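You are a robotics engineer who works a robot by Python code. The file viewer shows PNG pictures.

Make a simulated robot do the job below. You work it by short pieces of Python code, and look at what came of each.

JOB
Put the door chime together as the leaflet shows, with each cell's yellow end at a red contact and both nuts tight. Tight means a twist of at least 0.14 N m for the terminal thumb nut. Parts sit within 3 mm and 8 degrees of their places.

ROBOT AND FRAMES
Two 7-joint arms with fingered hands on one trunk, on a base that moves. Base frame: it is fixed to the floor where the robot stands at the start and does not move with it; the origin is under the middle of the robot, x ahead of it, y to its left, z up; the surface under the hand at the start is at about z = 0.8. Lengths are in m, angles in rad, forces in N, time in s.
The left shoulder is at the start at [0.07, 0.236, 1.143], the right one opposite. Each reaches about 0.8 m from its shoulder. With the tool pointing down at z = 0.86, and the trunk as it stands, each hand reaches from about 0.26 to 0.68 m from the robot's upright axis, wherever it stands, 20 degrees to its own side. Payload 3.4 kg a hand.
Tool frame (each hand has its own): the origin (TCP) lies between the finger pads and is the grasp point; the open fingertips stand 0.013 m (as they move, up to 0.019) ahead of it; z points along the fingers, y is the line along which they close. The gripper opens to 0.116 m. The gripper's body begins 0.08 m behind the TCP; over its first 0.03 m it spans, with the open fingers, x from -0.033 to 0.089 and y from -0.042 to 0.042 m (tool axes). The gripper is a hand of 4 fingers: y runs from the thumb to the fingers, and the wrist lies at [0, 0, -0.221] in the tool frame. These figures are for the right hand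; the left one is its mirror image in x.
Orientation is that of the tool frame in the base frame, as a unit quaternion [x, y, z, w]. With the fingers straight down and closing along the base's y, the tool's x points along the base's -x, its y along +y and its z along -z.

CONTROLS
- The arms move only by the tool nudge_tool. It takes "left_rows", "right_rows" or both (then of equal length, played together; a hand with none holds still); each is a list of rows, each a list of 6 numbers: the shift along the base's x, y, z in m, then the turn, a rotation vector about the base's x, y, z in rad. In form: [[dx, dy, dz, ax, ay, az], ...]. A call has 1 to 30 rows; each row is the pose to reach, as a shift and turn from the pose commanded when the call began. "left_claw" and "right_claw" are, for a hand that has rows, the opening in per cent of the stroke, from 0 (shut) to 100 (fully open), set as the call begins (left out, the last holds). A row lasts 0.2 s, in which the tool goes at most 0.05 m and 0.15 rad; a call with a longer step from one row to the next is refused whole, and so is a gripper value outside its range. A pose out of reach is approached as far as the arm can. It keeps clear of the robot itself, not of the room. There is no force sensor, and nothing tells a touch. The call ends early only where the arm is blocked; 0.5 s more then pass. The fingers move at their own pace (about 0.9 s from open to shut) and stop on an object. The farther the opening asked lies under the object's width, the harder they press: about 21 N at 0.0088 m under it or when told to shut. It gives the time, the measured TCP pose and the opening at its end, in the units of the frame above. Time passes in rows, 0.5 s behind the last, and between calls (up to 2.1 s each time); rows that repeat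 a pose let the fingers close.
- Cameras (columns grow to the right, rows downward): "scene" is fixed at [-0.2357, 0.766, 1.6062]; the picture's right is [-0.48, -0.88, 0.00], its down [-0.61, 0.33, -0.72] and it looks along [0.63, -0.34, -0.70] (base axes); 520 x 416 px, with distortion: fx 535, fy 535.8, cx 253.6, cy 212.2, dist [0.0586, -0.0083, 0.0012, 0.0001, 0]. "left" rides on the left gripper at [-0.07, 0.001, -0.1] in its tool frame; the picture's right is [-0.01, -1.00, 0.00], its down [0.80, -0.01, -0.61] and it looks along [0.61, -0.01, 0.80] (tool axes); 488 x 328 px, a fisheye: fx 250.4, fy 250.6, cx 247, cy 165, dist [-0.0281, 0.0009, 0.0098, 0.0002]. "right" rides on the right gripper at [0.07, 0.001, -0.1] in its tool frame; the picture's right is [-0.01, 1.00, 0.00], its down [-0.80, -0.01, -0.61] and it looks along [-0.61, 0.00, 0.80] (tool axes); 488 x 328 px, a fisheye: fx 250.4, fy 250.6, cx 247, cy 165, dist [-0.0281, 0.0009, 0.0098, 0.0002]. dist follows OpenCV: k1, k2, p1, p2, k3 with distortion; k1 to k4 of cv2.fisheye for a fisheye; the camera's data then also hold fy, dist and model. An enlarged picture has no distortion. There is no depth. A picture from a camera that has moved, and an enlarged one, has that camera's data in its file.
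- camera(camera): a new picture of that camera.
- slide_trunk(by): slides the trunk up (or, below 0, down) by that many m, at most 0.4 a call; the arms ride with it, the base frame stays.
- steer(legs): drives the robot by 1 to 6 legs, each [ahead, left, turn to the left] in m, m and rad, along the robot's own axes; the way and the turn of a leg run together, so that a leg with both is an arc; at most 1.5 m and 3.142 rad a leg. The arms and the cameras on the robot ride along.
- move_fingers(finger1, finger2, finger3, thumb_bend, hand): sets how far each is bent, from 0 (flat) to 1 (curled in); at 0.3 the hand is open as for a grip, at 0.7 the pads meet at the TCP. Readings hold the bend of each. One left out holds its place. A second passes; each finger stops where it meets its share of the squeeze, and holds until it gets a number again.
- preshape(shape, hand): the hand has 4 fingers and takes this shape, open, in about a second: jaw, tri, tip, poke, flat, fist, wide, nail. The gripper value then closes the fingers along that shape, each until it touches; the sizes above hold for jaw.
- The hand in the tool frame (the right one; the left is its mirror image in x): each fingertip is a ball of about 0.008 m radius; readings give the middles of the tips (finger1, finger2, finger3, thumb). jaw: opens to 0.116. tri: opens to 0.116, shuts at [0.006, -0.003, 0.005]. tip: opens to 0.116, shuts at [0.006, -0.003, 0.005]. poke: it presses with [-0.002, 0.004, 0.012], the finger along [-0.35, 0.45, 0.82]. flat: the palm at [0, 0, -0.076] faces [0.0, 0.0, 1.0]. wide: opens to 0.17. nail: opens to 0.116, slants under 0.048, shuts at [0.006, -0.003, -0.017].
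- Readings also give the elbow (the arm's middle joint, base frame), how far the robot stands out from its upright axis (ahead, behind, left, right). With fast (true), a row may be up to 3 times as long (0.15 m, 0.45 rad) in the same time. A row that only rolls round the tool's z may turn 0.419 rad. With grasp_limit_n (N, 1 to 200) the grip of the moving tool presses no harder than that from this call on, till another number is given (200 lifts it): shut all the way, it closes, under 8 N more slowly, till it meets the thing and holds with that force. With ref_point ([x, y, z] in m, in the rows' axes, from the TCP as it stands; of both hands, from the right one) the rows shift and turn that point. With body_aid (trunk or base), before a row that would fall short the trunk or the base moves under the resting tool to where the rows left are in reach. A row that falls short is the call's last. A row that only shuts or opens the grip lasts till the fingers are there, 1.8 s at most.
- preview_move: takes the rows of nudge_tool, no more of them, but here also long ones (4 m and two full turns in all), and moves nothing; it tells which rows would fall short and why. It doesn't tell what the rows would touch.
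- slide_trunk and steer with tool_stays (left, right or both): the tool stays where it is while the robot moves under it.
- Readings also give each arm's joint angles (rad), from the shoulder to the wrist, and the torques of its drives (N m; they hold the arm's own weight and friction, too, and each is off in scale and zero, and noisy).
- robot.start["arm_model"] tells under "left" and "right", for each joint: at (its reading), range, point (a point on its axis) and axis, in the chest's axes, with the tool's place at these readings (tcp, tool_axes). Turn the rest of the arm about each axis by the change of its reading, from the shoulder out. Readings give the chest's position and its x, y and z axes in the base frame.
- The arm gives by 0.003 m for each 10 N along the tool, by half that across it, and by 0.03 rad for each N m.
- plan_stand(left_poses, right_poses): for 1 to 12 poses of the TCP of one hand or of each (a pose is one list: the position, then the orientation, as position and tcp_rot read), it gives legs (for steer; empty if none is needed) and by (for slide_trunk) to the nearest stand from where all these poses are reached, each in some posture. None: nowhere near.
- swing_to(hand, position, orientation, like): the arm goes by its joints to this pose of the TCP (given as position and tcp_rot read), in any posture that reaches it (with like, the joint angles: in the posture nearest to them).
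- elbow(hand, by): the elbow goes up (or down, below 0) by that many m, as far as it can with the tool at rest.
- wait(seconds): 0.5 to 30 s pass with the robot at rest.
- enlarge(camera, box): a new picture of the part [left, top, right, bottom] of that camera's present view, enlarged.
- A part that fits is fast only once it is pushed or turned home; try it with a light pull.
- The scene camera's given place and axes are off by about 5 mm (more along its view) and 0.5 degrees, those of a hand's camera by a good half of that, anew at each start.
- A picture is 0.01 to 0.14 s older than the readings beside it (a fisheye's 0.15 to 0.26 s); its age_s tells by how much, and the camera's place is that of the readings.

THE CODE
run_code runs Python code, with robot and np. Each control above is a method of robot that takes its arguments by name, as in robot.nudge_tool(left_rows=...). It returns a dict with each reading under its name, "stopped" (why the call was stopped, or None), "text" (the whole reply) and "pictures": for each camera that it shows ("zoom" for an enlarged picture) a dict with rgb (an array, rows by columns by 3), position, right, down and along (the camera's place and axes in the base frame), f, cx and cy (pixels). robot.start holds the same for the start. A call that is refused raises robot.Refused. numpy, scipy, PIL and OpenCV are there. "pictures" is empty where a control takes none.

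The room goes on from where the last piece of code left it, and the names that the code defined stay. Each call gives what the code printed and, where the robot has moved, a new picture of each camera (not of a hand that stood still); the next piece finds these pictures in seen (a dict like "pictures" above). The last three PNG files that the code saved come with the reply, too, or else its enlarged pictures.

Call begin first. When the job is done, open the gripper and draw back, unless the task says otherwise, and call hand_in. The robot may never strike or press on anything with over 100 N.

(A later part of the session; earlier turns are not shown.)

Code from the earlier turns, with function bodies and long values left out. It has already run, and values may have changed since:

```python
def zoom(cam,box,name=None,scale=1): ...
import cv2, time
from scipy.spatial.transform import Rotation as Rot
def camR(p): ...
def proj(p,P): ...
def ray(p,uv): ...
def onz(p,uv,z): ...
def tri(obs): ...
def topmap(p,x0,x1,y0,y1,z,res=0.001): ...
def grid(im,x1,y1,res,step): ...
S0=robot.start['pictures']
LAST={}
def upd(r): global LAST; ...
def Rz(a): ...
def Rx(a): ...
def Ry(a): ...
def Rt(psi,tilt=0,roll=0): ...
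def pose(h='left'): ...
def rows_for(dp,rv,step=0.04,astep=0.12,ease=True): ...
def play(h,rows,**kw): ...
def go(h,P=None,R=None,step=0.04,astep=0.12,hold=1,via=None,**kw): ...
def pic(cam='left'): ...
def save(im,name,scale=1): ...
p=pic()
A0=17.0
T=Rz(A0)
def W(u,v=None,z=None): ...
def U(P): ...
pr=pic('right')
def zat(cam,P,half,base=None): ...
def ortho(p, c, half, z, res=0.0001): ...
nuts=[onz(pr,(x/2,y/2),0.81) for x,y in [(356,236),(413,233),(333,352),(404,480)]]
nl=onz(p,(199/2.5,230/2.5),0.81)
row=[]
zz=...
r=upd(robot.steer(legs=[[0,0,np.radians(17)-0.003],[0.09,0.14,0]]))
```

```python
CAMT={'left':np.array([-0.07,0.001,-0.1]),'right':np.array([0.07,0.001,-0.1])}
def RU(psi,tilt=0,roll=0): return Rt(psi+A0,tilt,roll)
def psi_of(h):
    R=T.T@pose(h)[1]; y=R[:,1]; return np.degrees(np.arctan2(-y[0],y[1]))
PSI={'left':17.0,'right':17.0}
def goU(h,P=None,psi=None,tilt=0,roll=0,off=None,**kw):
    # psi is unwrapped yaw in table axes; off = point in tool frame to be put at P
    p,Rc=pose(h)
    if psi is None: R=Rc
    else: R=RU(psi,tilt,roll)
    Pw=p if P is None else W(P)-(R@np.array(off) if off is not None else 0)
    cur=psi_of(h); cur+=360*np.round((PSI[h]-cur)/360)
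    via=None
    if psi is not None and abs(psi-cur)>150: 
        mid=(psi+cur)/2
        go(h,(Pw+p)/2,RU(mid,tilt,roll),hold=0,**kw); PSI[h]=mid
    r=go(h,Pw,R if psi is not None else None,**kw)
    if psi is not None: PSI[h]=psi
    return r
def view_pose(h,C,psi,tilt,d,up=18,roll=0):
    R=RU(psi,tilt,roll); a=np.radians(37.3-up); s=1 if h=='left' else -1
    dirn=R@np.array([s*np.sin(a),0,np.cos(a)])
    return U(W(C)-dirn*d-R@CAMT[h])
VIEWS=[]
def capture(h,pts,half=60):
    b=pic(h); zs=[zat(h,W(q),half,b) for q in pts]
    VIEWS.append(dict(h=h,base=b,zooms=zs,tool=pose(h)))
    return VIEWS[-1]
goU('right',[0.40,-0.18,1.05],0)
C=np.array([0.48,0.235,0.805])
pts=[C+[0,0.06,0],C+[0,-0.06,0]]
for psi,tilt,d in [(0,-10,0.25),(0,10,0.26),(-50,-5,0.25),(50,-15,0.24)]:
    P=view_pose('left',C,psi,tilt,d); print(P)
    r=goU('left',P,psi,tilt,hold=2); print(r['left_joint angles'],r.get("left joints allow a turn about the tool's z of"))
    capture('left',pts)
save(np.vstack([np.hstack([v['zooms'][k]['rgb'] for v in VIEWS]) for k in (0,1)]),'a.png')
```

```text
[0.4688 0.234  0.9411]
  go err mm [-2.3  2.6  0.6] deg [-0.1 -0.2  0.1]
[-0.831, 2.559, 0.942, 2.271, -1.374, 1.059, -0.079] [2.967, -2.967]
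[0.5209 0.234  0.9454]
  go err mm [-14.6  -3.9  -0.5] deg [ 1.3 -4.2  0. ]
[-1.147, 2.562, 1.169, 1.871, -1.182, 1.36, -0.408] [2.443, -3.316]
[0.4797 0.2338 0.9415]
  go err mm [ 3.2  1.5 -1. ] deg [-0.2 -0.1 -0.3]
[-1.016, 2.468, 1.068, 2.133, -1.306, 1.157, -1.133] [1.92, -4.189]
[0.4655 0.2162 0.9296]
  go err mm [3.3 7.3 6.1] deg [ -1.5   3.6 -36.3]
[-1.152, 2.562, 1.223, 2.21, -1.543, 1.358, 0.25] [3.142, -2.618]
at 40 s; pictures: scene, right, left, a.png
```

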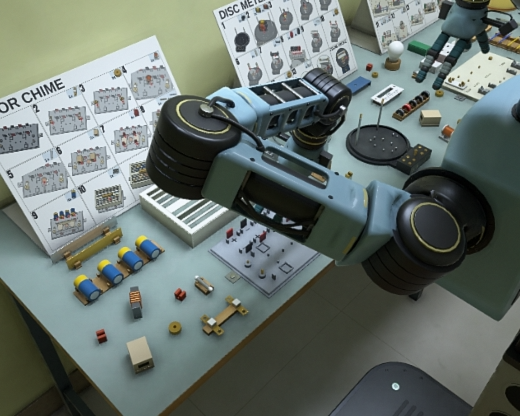

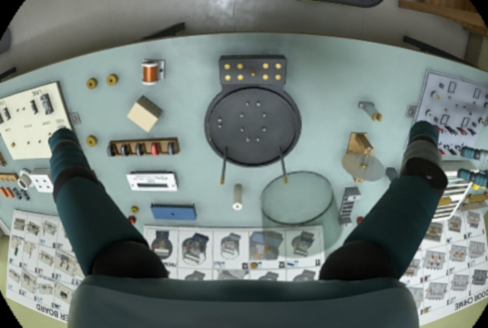

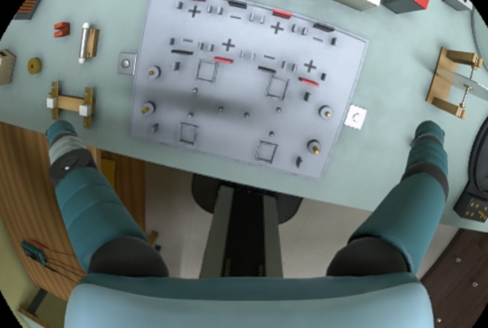

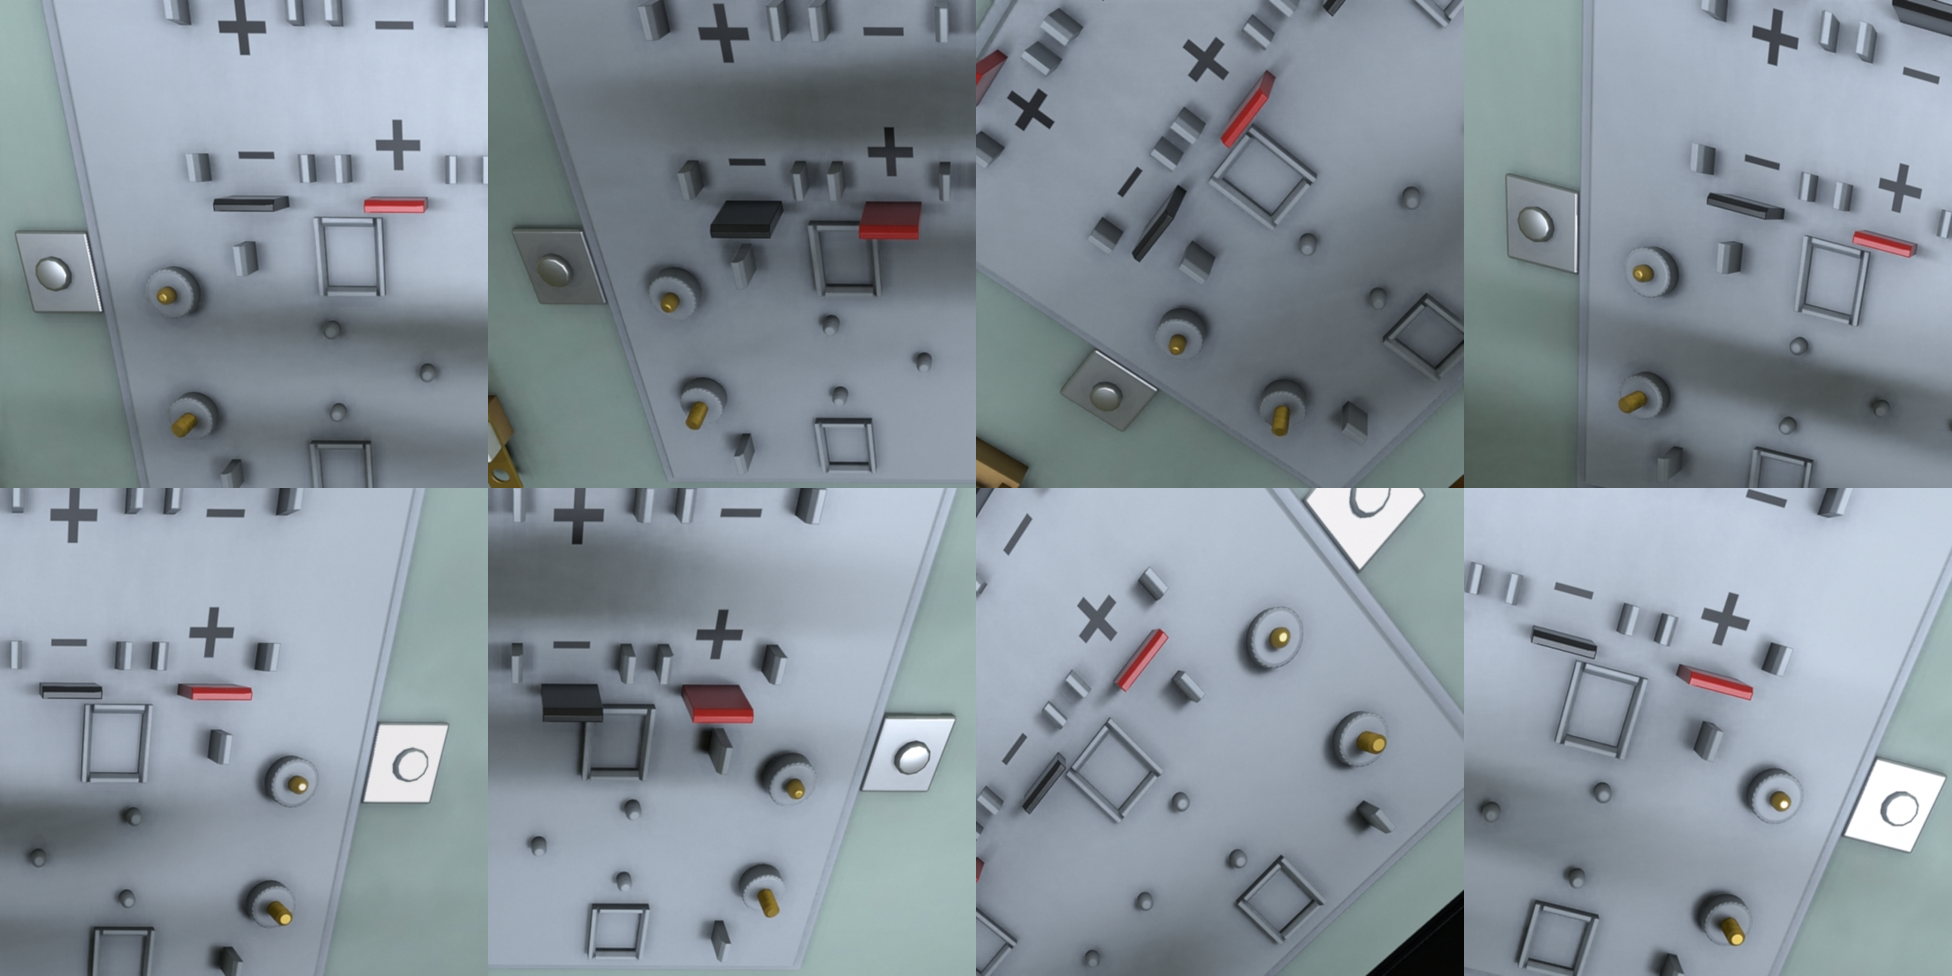

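```python
from scipy.optimize import least_squares
AM=robot.start['arm_model']
def fk(h,q,chest=None):
    m=AM[h]; R=np.eye(3); t=np.zeros(3); el=None
    for i in range(7):
        a=np.array(m['axis'][i]); a/=np.linalg.norm(a); pt=np.array(m['point'][i])
        if i==3: el=R@pt+t
        Ri=Rot.from_rotvec(a*(q[i]-m['at'][i])).as_matrix()
        t=t+R@(pt-Ri@pt); R=R@Ri
    P=R@np.array(m['tcp'])+t; Rr=R@np.array(m['tool_axes']).T
    cp,cR=chest if chest is not None else (np.array(LAST['chest position']),np.array(LAST['chest axes']).T)
    return cR@P+cp,cR@Rr,cR@el+cp
print(fk('left',LAST['left_joint angles'])[0],pose('left')[0],fk('left',LAST['left_joint angles'])[2],LAST['left_elbow'])
def ik(h,P,R,q0,chest=None,wc=0.02):
    rg=np.array(AM[h]['range']); mid=rg.mean(1); hw=(rg[:,1]-rg[:,0])/2
    def f(q):
        p,r,_=fk(h,q,chest)
        return np.r_[(p-P)*10,Rot.from_matrix(r@R.T).as_rotvec()*2,wc*((q-mid)/hw)**3]
    s=least_squares(f,np.clip(q0,rg[:,0]+1e-3,rg[:,1]-1e-3),bounds=(rg[:,0],rg[:,1]))
    q=s.x; return q,np.linalg.norm(s.fun[:6]),np.min(np.minimum(q-rg[:,0],rg[:,1]-q)),fk(h,q,chest)[2]
for dz in (0,0.1,0.2):
    ch=(np.array(LAST['chest position'])+[0,0,dz],np.array(LAST['chest axes']).T)
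    for Pq in ([0.48,0.235,0.82],[0.48,0.235,0.92],[0.55,0.6,0.81],[0.70,0.47,0.82]):
        for q0 in ([0.8,1.0,-0.8,1.8,-1.2,1.5,-1],[0.8,1.0,0.8,1.8,1.2,-1.5,1]):
            q,e,mg,el=ik('left',W(Pq),RU(0),np.array(q0),ch)
            print(dz,Pq,q.round(2),round(e,3),round(mg,2),U(el).round(2))
```

```text
[0.3818 0.3498 0.9346] [0.3853 0.3501 0.9357] [0.2264 0.5887 1.2325] [0.2276, 0.5892, 1.2328]
0 [0.48, 0.235, 0.82] [ 1.46  0.67 -1.78  2.   -1.77  1.36 -0.21] 0.0 0.51 [0.39 0.52 1.11]
0 [0.48, 0.235, 0.82] [ 1.17  0.68 -1.47  2.    1.23 -1.55  2.88] 0.0 0.12 [0.38 0.52 1.06]
0 [0.48, 0.235, 0.92] [ 1.77  0.69 -1.78  2.07 -1.47  1.43 -0.22] 0.0 0.45 [0.39 0.52 1.18]
0 [0.48, 0.235, 0.92] [ 1.78  0.69 -1.79  2.07  1.68 -1.42  2.92] 0.0 0.08 [0.39 0.52 1.18]
0 [0.55, 0.6, 0.81] [ 1.14  1.3  -1.39  1.48 -1.66  1.33 -1.38] 0.0 0.68 [0.26 0.63 1.11]
0 [0.55, 0.6, 0.81] [ 1.04  1.29 -1.26  1.48  1.45 -1.36  1.75] 0.0 0.65 [0.25 0.63 1.1 ]
0 [0.7, 0.47, 0.82] [ 1.4   0.59 -1.6   0.77 -1.58  1.38 -1.38] 0.0 0.63 [0.4 0.5 1.1]
0 [0.7, 0.47, 0.82] [ 1.32  0.58 -1.4   0.77  1.41 -1.44  1.75] 0.0 0.57 [0.4  0.5  1.09]
0.1 [0.48, 0.235, 0.82] [ 1.17  0.61 -1.76  1.82 -2.01  1.26 -0.26] 0.0 0.69 [0.38 0.5  1.14]
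0.1 [0.48, 0.235, 0.82] [ 0.57  0.53 -1.06  1.82  0.75 -1.64  2.61] 0.0 0.36 [0.31 0.49 1.04]
0.1 [0.48, 0.235, 0.92] [ 1.46  0.67 -1.78  2.   -1.77  1.36 -0.21] 0.0 0.51 [0.39 0.52 1.21]
0.1 [0.48, 0.235, 0.92] [ 1.17  0.68 -1.47  2.    1.23 -1.55  2.88] 0.0 0.12 [0.38 0.52 1.16]
0.1 [0.55, 0.6, 0.81] [ 0.93  1.15 -1.37  1.28 -1.71  1.13 -1.44] 0.0 0.88 [0.28 0.61 1.17]
0.1 [0.55, 0.6, 0.81] [ 0.76  1.12 -1.12  1.28  1.34 -1.2   1.69] 0.0 0.81 [0.27 0.61 1.15]
0.1 [0.7, 0.47, 0.82] [ 1.2   0.29 -1.48  0.22 -1.63  1.21 -1.64] 0.021 0.18 [0.41 0.42 1.15]
0.1 [0.7, 0.47, 0.82] [ 1.15  0.27 -0.98  0.22  1.03 -1.26  1.48] 0.021 0.18 [0.41 0.42 1.15]
0.2 [0.48, 0.235, 0.82] [ 0.95  0.49 -1.75  1.52 -2.15  1.11 -0.35] 0.0 0.71 [0.37 0.48 1.19]
0.2 [0.48, 0.235, 0.82] [ 0.21  0.23 -0.71  1.52  0.31 -1.53  2.24] 0.0 0.48 [0.24 0.42 1.08]
0.2 [0.48, 0.235, 0.92] [ 1.17  0.61 -1.76  1.82 -2.01  1.26 -0.26] 0.0 0.69 [0.38 0.5  1.24]
0.2 [0.48, 0.235, 0.92] [ 0.57  0.53 -1.06  1.82  0.75 -1.64  2.61] 0.0 0.36 [0.31 0.49 1.14]
0.2 [0.55, 0.6, 0.81] [ 0.81  0.89 -1.39  0.87 -1.66  0.94 -1.6 ] 0.0 0.83 [0.31 0.56 1.21]
0.2 [0.55, 0.6, 0.81] [ 0.6   0.82 -0.92  0.87  1.18 -1.08  1.5 ] 0.0 0.83 [0.29 0.56 1.18]
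0.2 [0.7, 0.47, 0.82] [ 1.02  0.26 -1.42  0.2  -1.69  0.95 -1.64] 0.326 0.16 [0.4  0.41 1.2 ]
0.2 [0.7, 0.47, 0.82] [ 0.94  0.19 -0.33  0.2   0.41 -1.03  1.44] 0.326 0.17 [0.4  0.41 1.2 ]
at 40 s; pictures: none, as the robot has not moved
```

```python
def swing(h,P,psi,tilt=0,q0=None):
    R=RU(psi,tilt); q,e,mg,el=ik(h,W(P),R,np.array(q0 if q0 is not None else LAST[h+'_joint angles']))
    print('ik',q.round(2),round(e,3),round(mg,2))
    r=upd(robot.swing_to(hand=h,position=[float(x) for x in W(P)],orientation=[float(x) for x in Rot.from_matrix(R).as_quat()],like=[float(x) for x in q]))
    PSI[h]=psi
    print(r[h+'_joint angles'],U(pose(h)[0]),U(r[h+'_elbow']))
    return r
PSI['left']=14
goU('left',[0.45,0.40,1.05],0)
r=swing('left',[0.47,0.38,1.05],0,0,[1.77,0.69,-1.78,2.07,-1.47,1.43,-0.6])
r=upd(robot.slide_trunk(by=0.06))
print(r['text'])
```

```text
go err mm [-2.   1.8 -1.6] deg [-0.3  0.2 -0.3]
ik [ 2.1   1.16 -1.71  2.11 -1.21  1.75 -0.6 ] 0.0 0.25
[2.019, 1.169, -1.627, 2.129, -1.229, 1.777, -0.578] [0.469  0.3798 1.05  ] [0.2839 0.6121 1.2011]
time_s: 47.7
left_position: [0.3376, 0.5008, 1.1101]
left_tcp_rot: [-0.148, 0.989, 0.0, 0.0]
left_width: 0.1669
left_shape: wide
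left_bend: [0.0, 0.02, 0.0, 0.07]
left_fingertips: [[-0.019, 0.0954, -0.0134], [0.0192, 0.091, -0.011], [0.0186, -0.0949, -0.0147], [-0.0184, -0.0923, -0.0126]]
left_joint angles: [2.023, 1.169, -1.632, 2.129, -1.229, 1.775, -0.579]
left_joint torques: [6.91, -1.68, 5.11, -0.8, 0.11, 0.0, 0.05]
left_elbow: [0.0927, 0.6693, 1.2595]
right_position: [0.4349, -0.0561, 1.1092]
right_tcp_rot: [-0.148, 0.989, -0.001, 0.0]
right_width: 0.1671
right_shape: wide
right_bend: [0.01, 0.01, 0.01, 0.0]
right_fingertips: [[0.0185, 0.0911, -0.0106], [-0.0202, 0.0907, -0.0109], [-0.0182, -0.0908, -0.0116], [0.0189, -0.0954, -0.0141]]
right_joint angles: [1.665, 1.552, -1.166, 2.337, -1.211, 1.922, 2.421]
right_joint torques: [4.32, 0.66, 4.93, -0.4, -0.18, 0.03, -0.09]
right_elbow: [0.291, -0.3016, 1.2176]
trunk travel left (down, up): [-0.711, 0.229]
robot x, y, heading: [0.045, 0.1584, 0.295]
stands out: [0.473, 0.263, 0.541, 0.574]
chest position: [0.0505, 0.1586, 1.204]
chest axes: [[0.9571, 0.2898, -0.0014], [-0.2898, 0.9571, 0.0002], [0.0014, 0.0002, 1.0]]
at 48 s; pictures: scene, right, left
```

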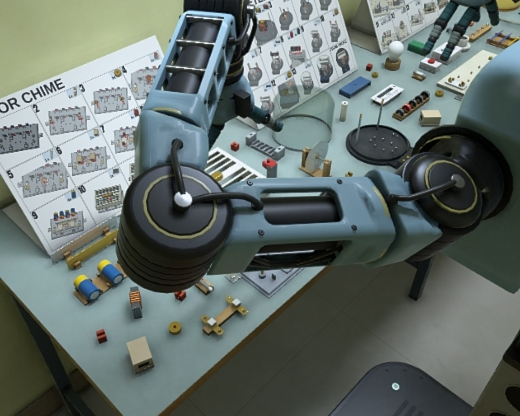

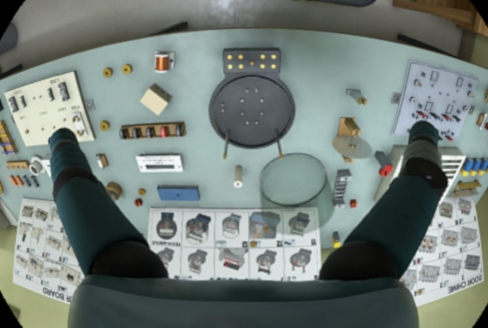

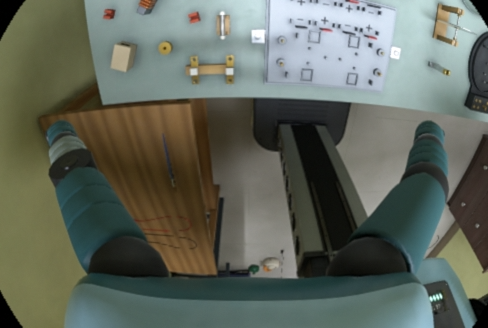

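```python
n0=len(VIEWS)
for psi,tilt,d in [(0,-20,0.25),(70,-10,0.25),(130,-5,0.25),(170,-15,0.25),(90,10,0.26),(-90,-10,0.25)]:
    P=view_pose('left',C,psi,tilt,d); print(P)
    r=goU('left',P,psi,tilt,hold=2); print(r['left_joint angles'],r.get("left joints allow a turn about the tool's z of"))
    capture('left',pts)
save(np.vstack([np.hstack([v['zooms'][k]['rgb'] for v in VIEWS[n0:]]) for k in (0,1)]),'a.png',0.7)
```

```text
[0.4454 0.234  0.9371]
[1.7, 0.716, -1.911, 2.44, -2.056, 1.398, 0.229] [3.665, -3.316]
[0.4771 0.2242 0.9411]
[1.574, 0.531, -1.714, 2.026, -1.702, 1.606, 1.157] [4.014, -1.92]
[0.4803 0.2362 0.9415]
[1.511, 0.635, -1.639, 1.986, -1.618, 1.573, 2.058] [5.061, -0.873]
[0.5028 0.232  0.9396]
[1.496, 0.545, -1.625, 1.703, -1.435, 1.628, 2.56] [5.411, -0.349]
[0.481  0.2759 0.9454]
  go err mm [-1.8  0.7 -3.5] deg [-0.2  0.3 -0.1]
[1.442, 0.986, -1.583, 2.155, -1.621, 1.347, 1.164] [4.189, -1.745]
[0.479  0.2462 0.9411]
Traceback (most recent call last):
  File "code16", line 5, in <module>
    r=goU('left',P,psi,tilt,hold=2); print(r['left_joint angles'],r.get("left joints allow a turn about the tool's z of"))
  File "code13", line 17, in goU
    go(h,(Pw+p)/2,RU(mid,tilt,roll),hold=0,**kw); PSI[h]=mid
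    ~~^^^^^^^^^^^^^^^^^^^^^^^^^^^^^^^^^^^^^^^^^^
TypeError: go() got multiple values for keyword argument 'hold'
at 60 s; pictures: scene, left, 101_zoom.png, 104_zoom.png, 105_zoom.png
```

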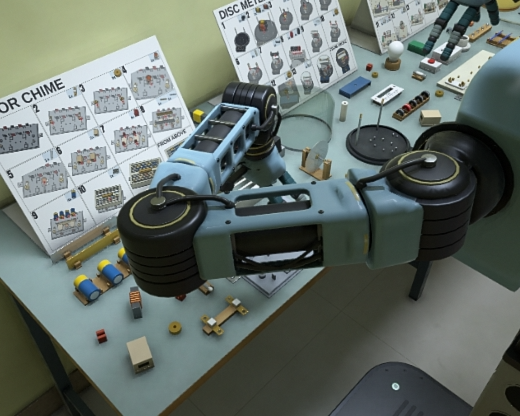

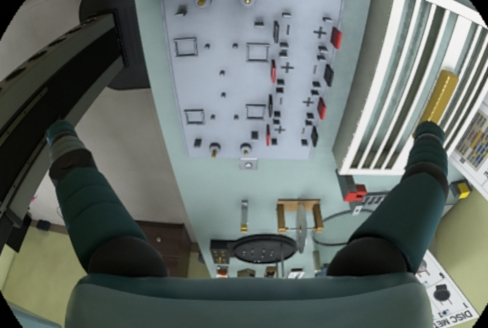

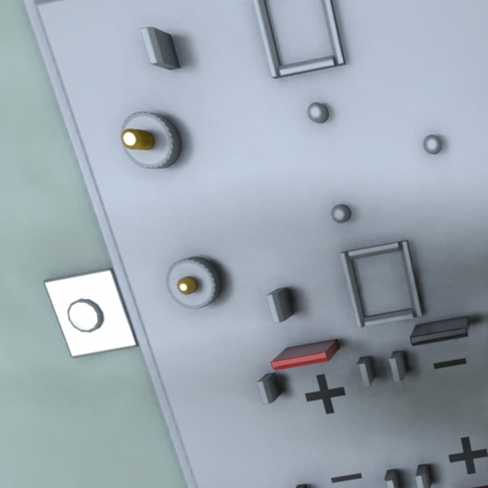

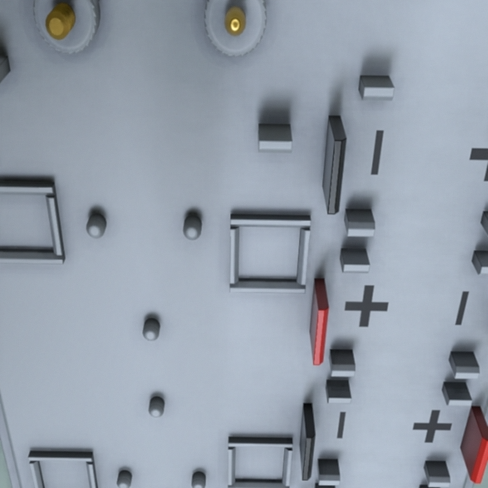

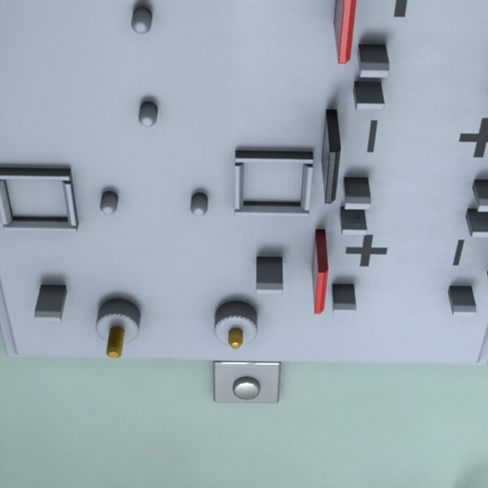

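```python
def goU(h,P=None,psi=None,tilt=0,roll=0,off=None,**kw):
    p,Rc=pose(h)
    R=Rc if psi is None else RU(psi,tilt,roll)
    Pw=p if P is None else W(P)-(R@np.array(off) if off is not None else 0)
    cur=psi_of(h); cur+=360*np.round((PSI[h]-cur)/360)
    if psi is not None and abs(psi-cur)>150: 
        mid=(psi+cur)/2; k2=dict(kw); k2['hold']=0
        go(h,(Pw+p)/2,RU(mid,tilt,roll),**k2); PSI[h]=mid
    r=go(h,Pw,R if psi is not None else None,**kw)
    if psi is not None: PSI[h]=psi
    return r
for psi,tilt,d in [(-90,-10,0.25)]:
    P=view_pose('left',C,psi,tilt,d); print(P)
    r=goU('left',P,psi,tilt,hold=2); print(r['left_joint angles'],r.get("left joints allow a turn about the tool's z of"))
    capture('left',pts)
def orthoR(p,u0,u1,v0,v1,z,res):
    us=np.arange(u1,u0,-res); vs=np.arange(v1,v0,-res)
    Uu,Vv=np.meshgrid(us,vs,indexing='ij')
    uv=proj(p,W(np.stack([Uu,Vv,np.full_like(Uu,z)],-1))).astype(np.float32)
    return cv2.remap(p['rgb'],uv[...,0],uv[...,1],cv2.INTER_CUBIC)
ims=[np.maximum(*[orthoR(z,0.385,0.575,0.09,0.38,0.806,0.0005) for z in v['zooms']]) for v in VIEWS]
save(np.vstack([np.hstack(ims[i:i+3]) for i in (0,3,6)]),'a.png')
print(len(VIEWS))
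```

```text
[0.479  0.2462 0.9411]
[1.564, 0.871, -1.717, 2.131, -1.604, 1.283, -1.88] [1.047, -4.887]
10
at 67 s; pictures: scene, left, a.png
```

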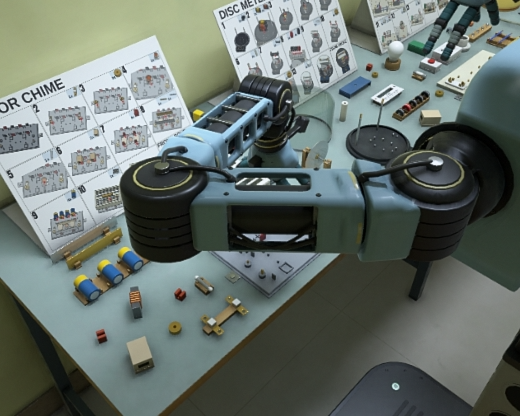

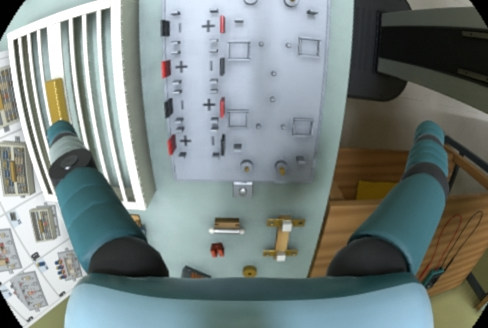

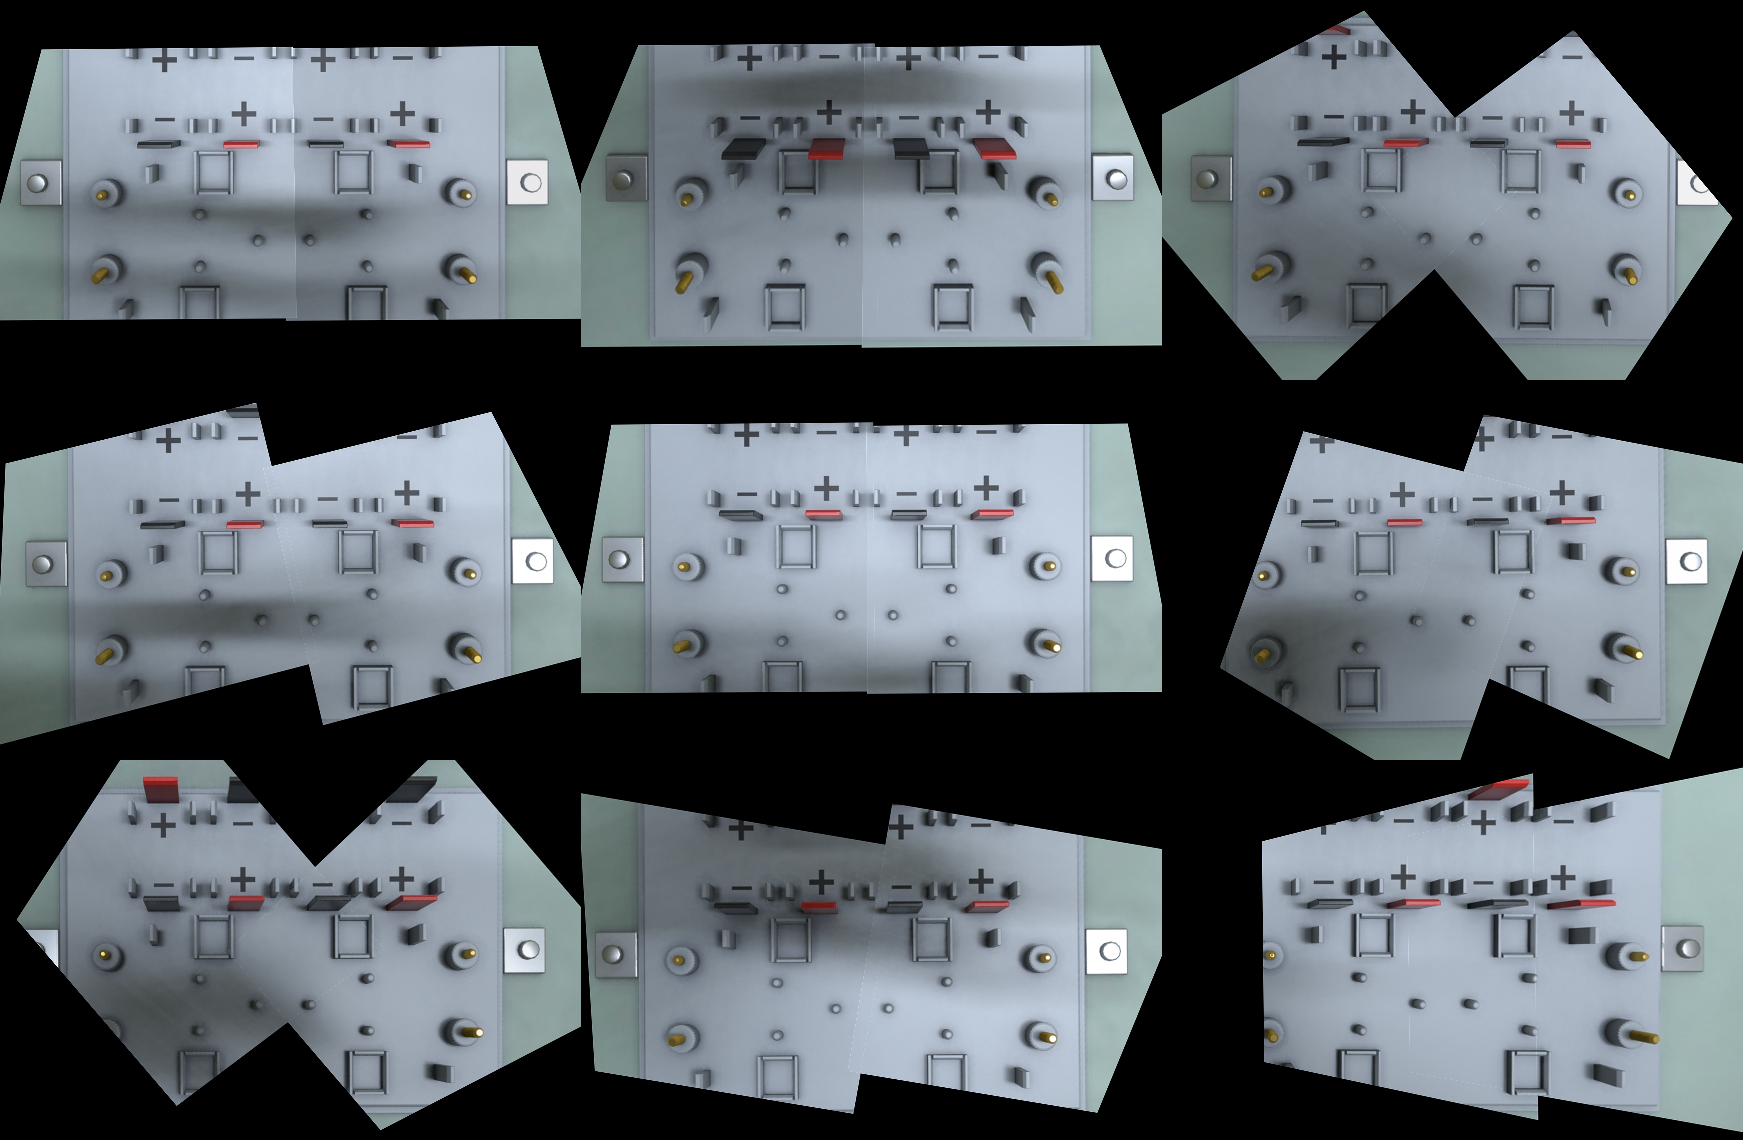

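```python
FE={}
for i,v in enumerate([0.298,0.258,0.218,0.178]):
    FE['sb%d'%i]=('dark',[0.545 if i%2==0 else 0.547,v,0.806])
    FE['sf%d'%i]=('dark',[0.5165 if i%2==0 else 0.519,v,0.806])
    if i%2==1: FE['cf%d'%i]=('red',[0.504,v,0.816])
    else: FE['cb%d'%i]=('red',[0.560,v,0.816])
FE['pL']=('brass',[0.479,0.326,0.816]);FE['pR']=('brass',[0.479,0.150,0.816]);FE['tL']=('brass',[0.441,0.326,0.819]);FE['tR']=('brass',[0.441,0.150,0.819])
def blob(p,kind,P,tol=0.005):
    uv=proj(p,W(P)); d=np.linalg.norm(W(P)-p['position']); s=p['f']/d
    H,Wd=p['rgb'].shape[:2]
    if not(5<uv[0]<Wd-5 and 5<uv[1]<H-5): return None
    im=cv2.GaussianBlur(p['rgb'].astype(np.float32),(0,0),0.7)
    if kind=='dark':
        g=im.mean(2); k=int(0.005*s)|1; bg=cv2.morphologyEx(g,cv2.MORPH_CLOSE,np.ones((k,k),np.uint8)); m=(g/bg<0.72)
    elif kind=='red': m=(im[...,0]-im[...,1])/(im.sum(2)+20)>0.06
    else: m=((im[...,0]-im[...,2])/(im.sum(2)+20)>0.04)|(im.min(2)>240)
    n,lab,st,ce=cv2.connectedComponentsWithStats(m.astype(np.uint8))
    best=None
    for j in range(1,n):
        x,y,w,h,a=st[j]; ar=a/s/s*1e6
        if x<=0 or y<=0 or x+w>=Wd or y+h>=H or ar<8: continue
        if kind=='dark' and not(10<ar<55): continue
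        e=np.linalg.norm(ce[j]-uv)/s
        if e<tol and (best is None or e<best[0]): best=(e,ce[j],ar)
    return None if best is None else best[1]
OBS=[]
for i,v in enumerate(VIEWS):
    for z in v['zooms']:
        for k,(kind,P) in FE.items():
            b=blob(z,kind,P)
            if b is not None: OBS.append((i,z,k,b))
print(len(OBS),[sum(o[0]==i for o in OBS) for i in range(len(VIEWS))])
def corr(p,d,e=None):
    q=dict(p); R=camR(p); pos=np.array(p['position'],float)+R.T@d[:3]; R=Rot.from_rotvec(-d[3:6]).as_matrix()@R
    if e is not None:
        Re=Rot.from_rotvec(e[3:6]).as_matrix(); tcp=pos+R[2]*0.122
        pos=tcp+e[:3]+Re@(pos-tcp); R=R@Re.T
    q['position']=pos; q['right'],q['down'],q['along']=R; return q
keys=sorted(set(o[2] for o in OBS)); nv=len(VIEWS)
def ba(x,sp=0.0004,sa=0.002):
    d=x[:6]; E=x[6:6+6*nv].reshape(nv,6); Pp=x[6+6*nv:].reshape(-1,3); res=[]
    cache={}
    for i,z,k,b in OBS:
        if id(z) not in cache: cache[id(z)]=corr(z,d,E[i])
        res.append((proj(cache[id(z)],W(Pp[keys.index(k)]))-b)/0.6)
    return np.r_[np.ravel(res),(E[:,:3]/sp).ravel(),(E[:,3:]/sa).ravel(),d[:3]/0.004,d[3:]/0.008]
x0=np.r_[np.zeros(6+6*nv),np.ravel([FE[k][1] for k in keys])]
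s=least_squares(ba,x0,x_scale=0.001,loss='soft_l1'); x=s.x
print('handeye',x[:3]*1000,np.degrees(x[3:6]))
cov=np.linalg.inv(s.jac.T@s.jac); print('sd',np.sqrt(np.diag(cov))[:3]*1000,np.degrees(np.sqrt(np.diag(cov))[3:6]))
E=x[6:6+6*nv].reshape(nv,6); print(np.c_[E[:,:3]*1000,np.degrees(E[:,3:])].round(2))
for k,P in zip(keys,x[6+6*nv:].reshape(-1,3)): print(k,P,sum(o[2]==k for o in OBS))
rr=s.fun[:2*len(OBS)]*0.6; print('rms px',np.sqrt((rr**2).mean()),np.median(abs(rr)),abs(rr).max())
```

```text
95 [10, 10, 10, 10, 10, 10, 11, 4, 12, 8]
handeye [ 0.5767  3.2157 -3.6225] [-0.1303 -0.2412  0.0972]
code18:51: RuntimeWarning: invalid value encountered in sqrt
  cov=np.linalg.inv(s.jac.T@s.jac); print('sd',np.sqrt(np.diag(cov))[:3]*1000,np.degrees(np.sqrt(np.diag(cov))[3:6]))
sd [0.6946 1.9668 5.4196] [0.122  0.2339 0.3223]
[[ 1.16 -0.47  0.72 -0.08 -0.06  0.01]
 [-0.08  1.03  0.08  0.06  0.02 -0.03]
 [-0.45 -0.01  0.36  0.01  0.18  0.55]
 [ 0.42  1.72  0.52  0.14 -0.   -0.27]
 [-1.41 -0.41 -0.21 -0.04  0.04 -0.02]
 [-0.27  0.07 -0.33 -0.01  0.02 -0.48]
 [-0.21  0.74  0.54  0.03  0.08  0.01]
 [ 0.45 -1.27 -0.48 -0.03 -0.09 -0.13]
 [ 0.38 -0.2  -1.17  0.03 -0.05  0.34]
 [-0.07 -0.02 -0.24 -0.03 -0.1   0.39]]
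cb0 [0.5144 0.2919 0.9049] 1
cf1 [0.5029 0.2581 0.8184] 11
cf3 [0.5029 0.1765 0.8182] 10
pL [0.4779 0.3267 0.8163] 9
pR [0.4777 0.1486 0.8169] 9
sb1 [0.546  0.2577 0.8064] 7
sb3 [0.5459 0.1767 0.8067] 8
sf0 [0.5149 0.2983 0.8062] 9
sf2 [0.5148 0.2173 0.8065] 11
sf3 [0.5168 0.1804 0.8113] 3
tL [0.4394 0.3269 0.8194] 8
tR [0.4392 0.1485 0.8197] 9
rms px 0.7615228328298185 0.2123982176556254 5.147891472213587
at 67 s; pictures: none, as the robot has not moved
```

```python
def blob(p,kind,P,tol=0.005):
    uv=proj(p,W(P)); d=np.linalg.norm(W(P)-p['position']); s=p['f']/d
    H,Wd=p['rgb'].shape[:2]
    if not(5<uv[0]<Wd-5 and 5<uv[1]<H-5): return None
    im=cv2.GaussianBlur(p['rgb'].astype(np.float32),(0,0),0.7)
    if kind=='dark':
        g=im.mean(2); k=int(0.007*s)|1; bg=cv2.morphologyEx(g,cv2.MORPH_CLOSE,np.ones((k,k),np.uint8)); m=(g/bg<0.7)
    elif kind=='red': m=(im[...,0]-im[...,1])/(im.sum(2)+20)>0.06
    else: m=((im[...,0]-im[...,2])/(im.sum(2)+20)>0.04)|(im.min(2)>240)
    n,lab,st,ce=cv2.connectedComponentsWithStats(m.astype(np.uint8))
    best=None
    for j in range(1,n):
        x,y,w,h,a=st[j]; ar=a/s/s*1e6
        if x<=0 or y<=0 or x+w>=Wd or y+h>=H or ar<8: continue
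        if kind=='dark' and not(10<ar<100): continue
        e=np.linalg.norm(ce[j]-uv)/s
        if e<tol and (best is None or e<best[0]): best=(e,ce[j],ar)
    return None if best is None else best[1]
for i,v in enumerate([0.2983,0.2578,0.2173,0.1768]):
    FE['sb%d'%i]=('dark',[0.545 if i%2==0 else 0.546,v,0.8064]); FE['sf%d'%i]=('dark',[0.515 if i%2==0 else 0.517,v,0.8064])
d0=x[:6].copy(); E0=E.copy()
OBS=[]
for i,v in enumerate(VIEWS):
    for z in v['zooms']:
        zc=corr(z,d0,E0[i])
        for k,(kind,P) in FE.items():
            b=blob(zc,kind,P,0.003)
            if b is not None: OBS.append((i,z,k,b))
keys=[k for k in sorted(set(o[2] for o in OBS)) if sum(o[2]==k for o in OBS)>=4]; OBS=[o for o in OBS if o[2] in keys]
x0=np.r_[d0,E0.ravel(),np.ravel([FE[k][1] for k in keys])]
s=least_squares(lambda x:ba(x,0.0007,0.004),x0,x_scale=0.001,loss='soft_l1'); x=s.x
print('handeye',x[:3]*1000,np.degrees(x[3:6]))
cov=np.linalg.inv(s.jac.T@s.jac); print('sd',np.sqrt(np.diag(cov))[:3]*1000,np.degrees(np.sqrt(np.diag(cov))[3:6]))
E=x[6:6+6*nv].reshape(nv,6); print(np.c_[E[:,:3]*1000,np.degrees(E[:,3:])].round(2))
for k,P in zip(keys,x[6+6*nv:].reshape(-1,3)): print(k,P,sum(o[2]==k for o in OBS))
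rr=s.fun[:2*len(OBS)]*0.6; print('rms px',np.sqrt((rr**2).mean()),np.median(abs(rr)),abs(rr).max())
for v in VIEWS:
    p_,R_=v['tool']; b=v['base']; print(R_.T@(b['position']-p_),(camR(b)@R_).round(4)[[0,2]].ravel())
```

```text
handeye [ 0.68    2.6098 -1.0589] [-0.0684 -0.3011  0.1164]
sd [0.7084 1.5634 3.9679] [0.1359 0.2429 0.3477]
[[ 1.07 -0.66  0.76 -0.06 -0.06 -0.01]
 [-0.11  0.96 -0.    0.05  0.05  0.  ]
 [-0.18  0.04  0.32 -0.02  0.38  0.61]
 [ 0.41  1.29  0.58  0.28  0.04 -0.31]
 [-1.54 -0.58 -0.29 -0.01  0.01 -0.04]
 [-0.3   0.11 -0.46 -0.05 -0.01 -0.48]
 [-0.18  0.77  0.68  0.04  0.1  -0.02]
 [ 0.49 -1.13 -0.67 -0.07 -0.14 -0.29]
 [ 0.44 -0.39 -1.39  0.06 -0.08  0.38]
 [-0.41  0.01  0.02 -0.08 -0.21  0.45]]
cf1 [0.5027 0.2579 0.8184] 11
cf3 [0.5027 0.1772 0.818 ] 8
pL [0.4779 0.3258 0.8164] 10
pR [0.4776 0.1495 0.8167] 9
sb1 [0.5453 0.2575 0.8065] 7
sb3 [0.5451 0.1773 0.8066] 9
sf0 [0.5145 0.2976 0.8064] 10
sf1 [0.5172 0.2576 0.8062] 11
sf2 [0.5143 0.2174 0.8064] 12
sf3 [0.5171 0.1775 0.8065] 9
tL [0.4399 0.3259 0.8194] 8
tR [0.4395 0.1495 0.8195] 7
rms px 0.468786060472426 0.15063117800789882 2.1934229917044945
[-0.0681  0.0003 -0.099 ] [-0.0079 -1.     -0.0012  0.6071 -0.0058  0.7946]
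[-0.0702 -0.0001 -0.0986] [-0.007  -1.     -0.0011  0.6079 -0.0052  0.794 ]
[-0.0697 -0.0002 -0.0988] [-0.0083 -1.     -0.0018  0.6051 -0.0064  0.7961]
[-0.0674  0.0014 -0.0978] [-0.0075 -1.     -0.0004  0.6072 -0.0049  0.7945]
[-0.07    0.0009 -0.0984] [-0.0108 -0.9999  0.0021  0.6081 -0.0049  0.7938]
[-0.0693  0.0011 -0.0991] [-0.0073 -1.     -0.      0.6056 -0.0044  0.7958]
[-0.0695  0.0033 -0.0985] [-0.0099 -1.     -0.0002  0.6084 -0.0062  0.7936]
[-0.0706 -0.0003 -0.0988] [-0.0105 -0.9999  0.0003  0.6055 -0.0061  0.7958]
[-0.0693  0.0017 -0.1018] [-0.0109 -0.9999  0.0007  0.6074 -0.0061  0.7944]
[-0.0689 -0.0008 -0.0997] [-0.0066 -1.     -0.004   0.6076 -0.0072  0.7942]
at 67 s; pictures: none, as the robot has not moved
```

```python
HE={'left':x[:6].copy(),'right':np.zeros(6)}
for i,v in enumerate(VIEWS): v['E']=E[i].copy()
def ticks(im,u1,v1,res,step=0.01):
    im=np.ascontiguousarray(im.copy()); h,w=im.shape[:2]
    for u in np.arange(np.floor(u1/step)*step,u1-h*res,-step):
        r=int(round((u1-u)/res)); cv2.line(im,(0,r),(10,r),(255,255,0),1); cv2.putText(im,'%d'%round(u*1000),(12,r+4),0,0.4,(255,255,0),1)
    for v in np.arange(np.floor(v1/step)*step,v1-w*res,-step):
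        c=int(round((v1-v)/res)); cv2.line(im,(c,0),(c,10),(255,255,0),1); cv2.putText(im,'%d'%round(v*1000),(c-12,22),0,0.4,(255,255,0),1)
    return im
def mosaic(zs,u0,u1,v0,v1,z,res):
    out=None
    for p in zs:
        im=orthoR(p,u0,u1,v0,v1,z,res); m=cv2.erode((orthoR(dict(p,rgb=np.full_like(p['rgb'],255)),u0,u1,v0,v1,z,res)[...,0]>250).astype(np.uint8),np.ones((3,3)))>0
        if out is None: out=np.zeros_like(im)
        out[m]=im[m]
    return ticks(out,u1,v1,res)
r=goU('left',view_pose('left',C,0,-20,0.23,up=10),0,-20,hold=3)
v=capture('left',[C+[a,b,0] for a in (0.045,-0.045) for b in (0.08,0,-0.08)],55)
zs=[corr(z,HE['left']) for z in v['zooms']]
save(mosaic(zs,0.39,0.58,0.11,0.37,0.8063,0.00015),'a.png')
print(U(zs[0]['position']))
```

```text
[0.5052 0.2326 1.0346]
at 70 s; pictures: scene, left, a.png
```

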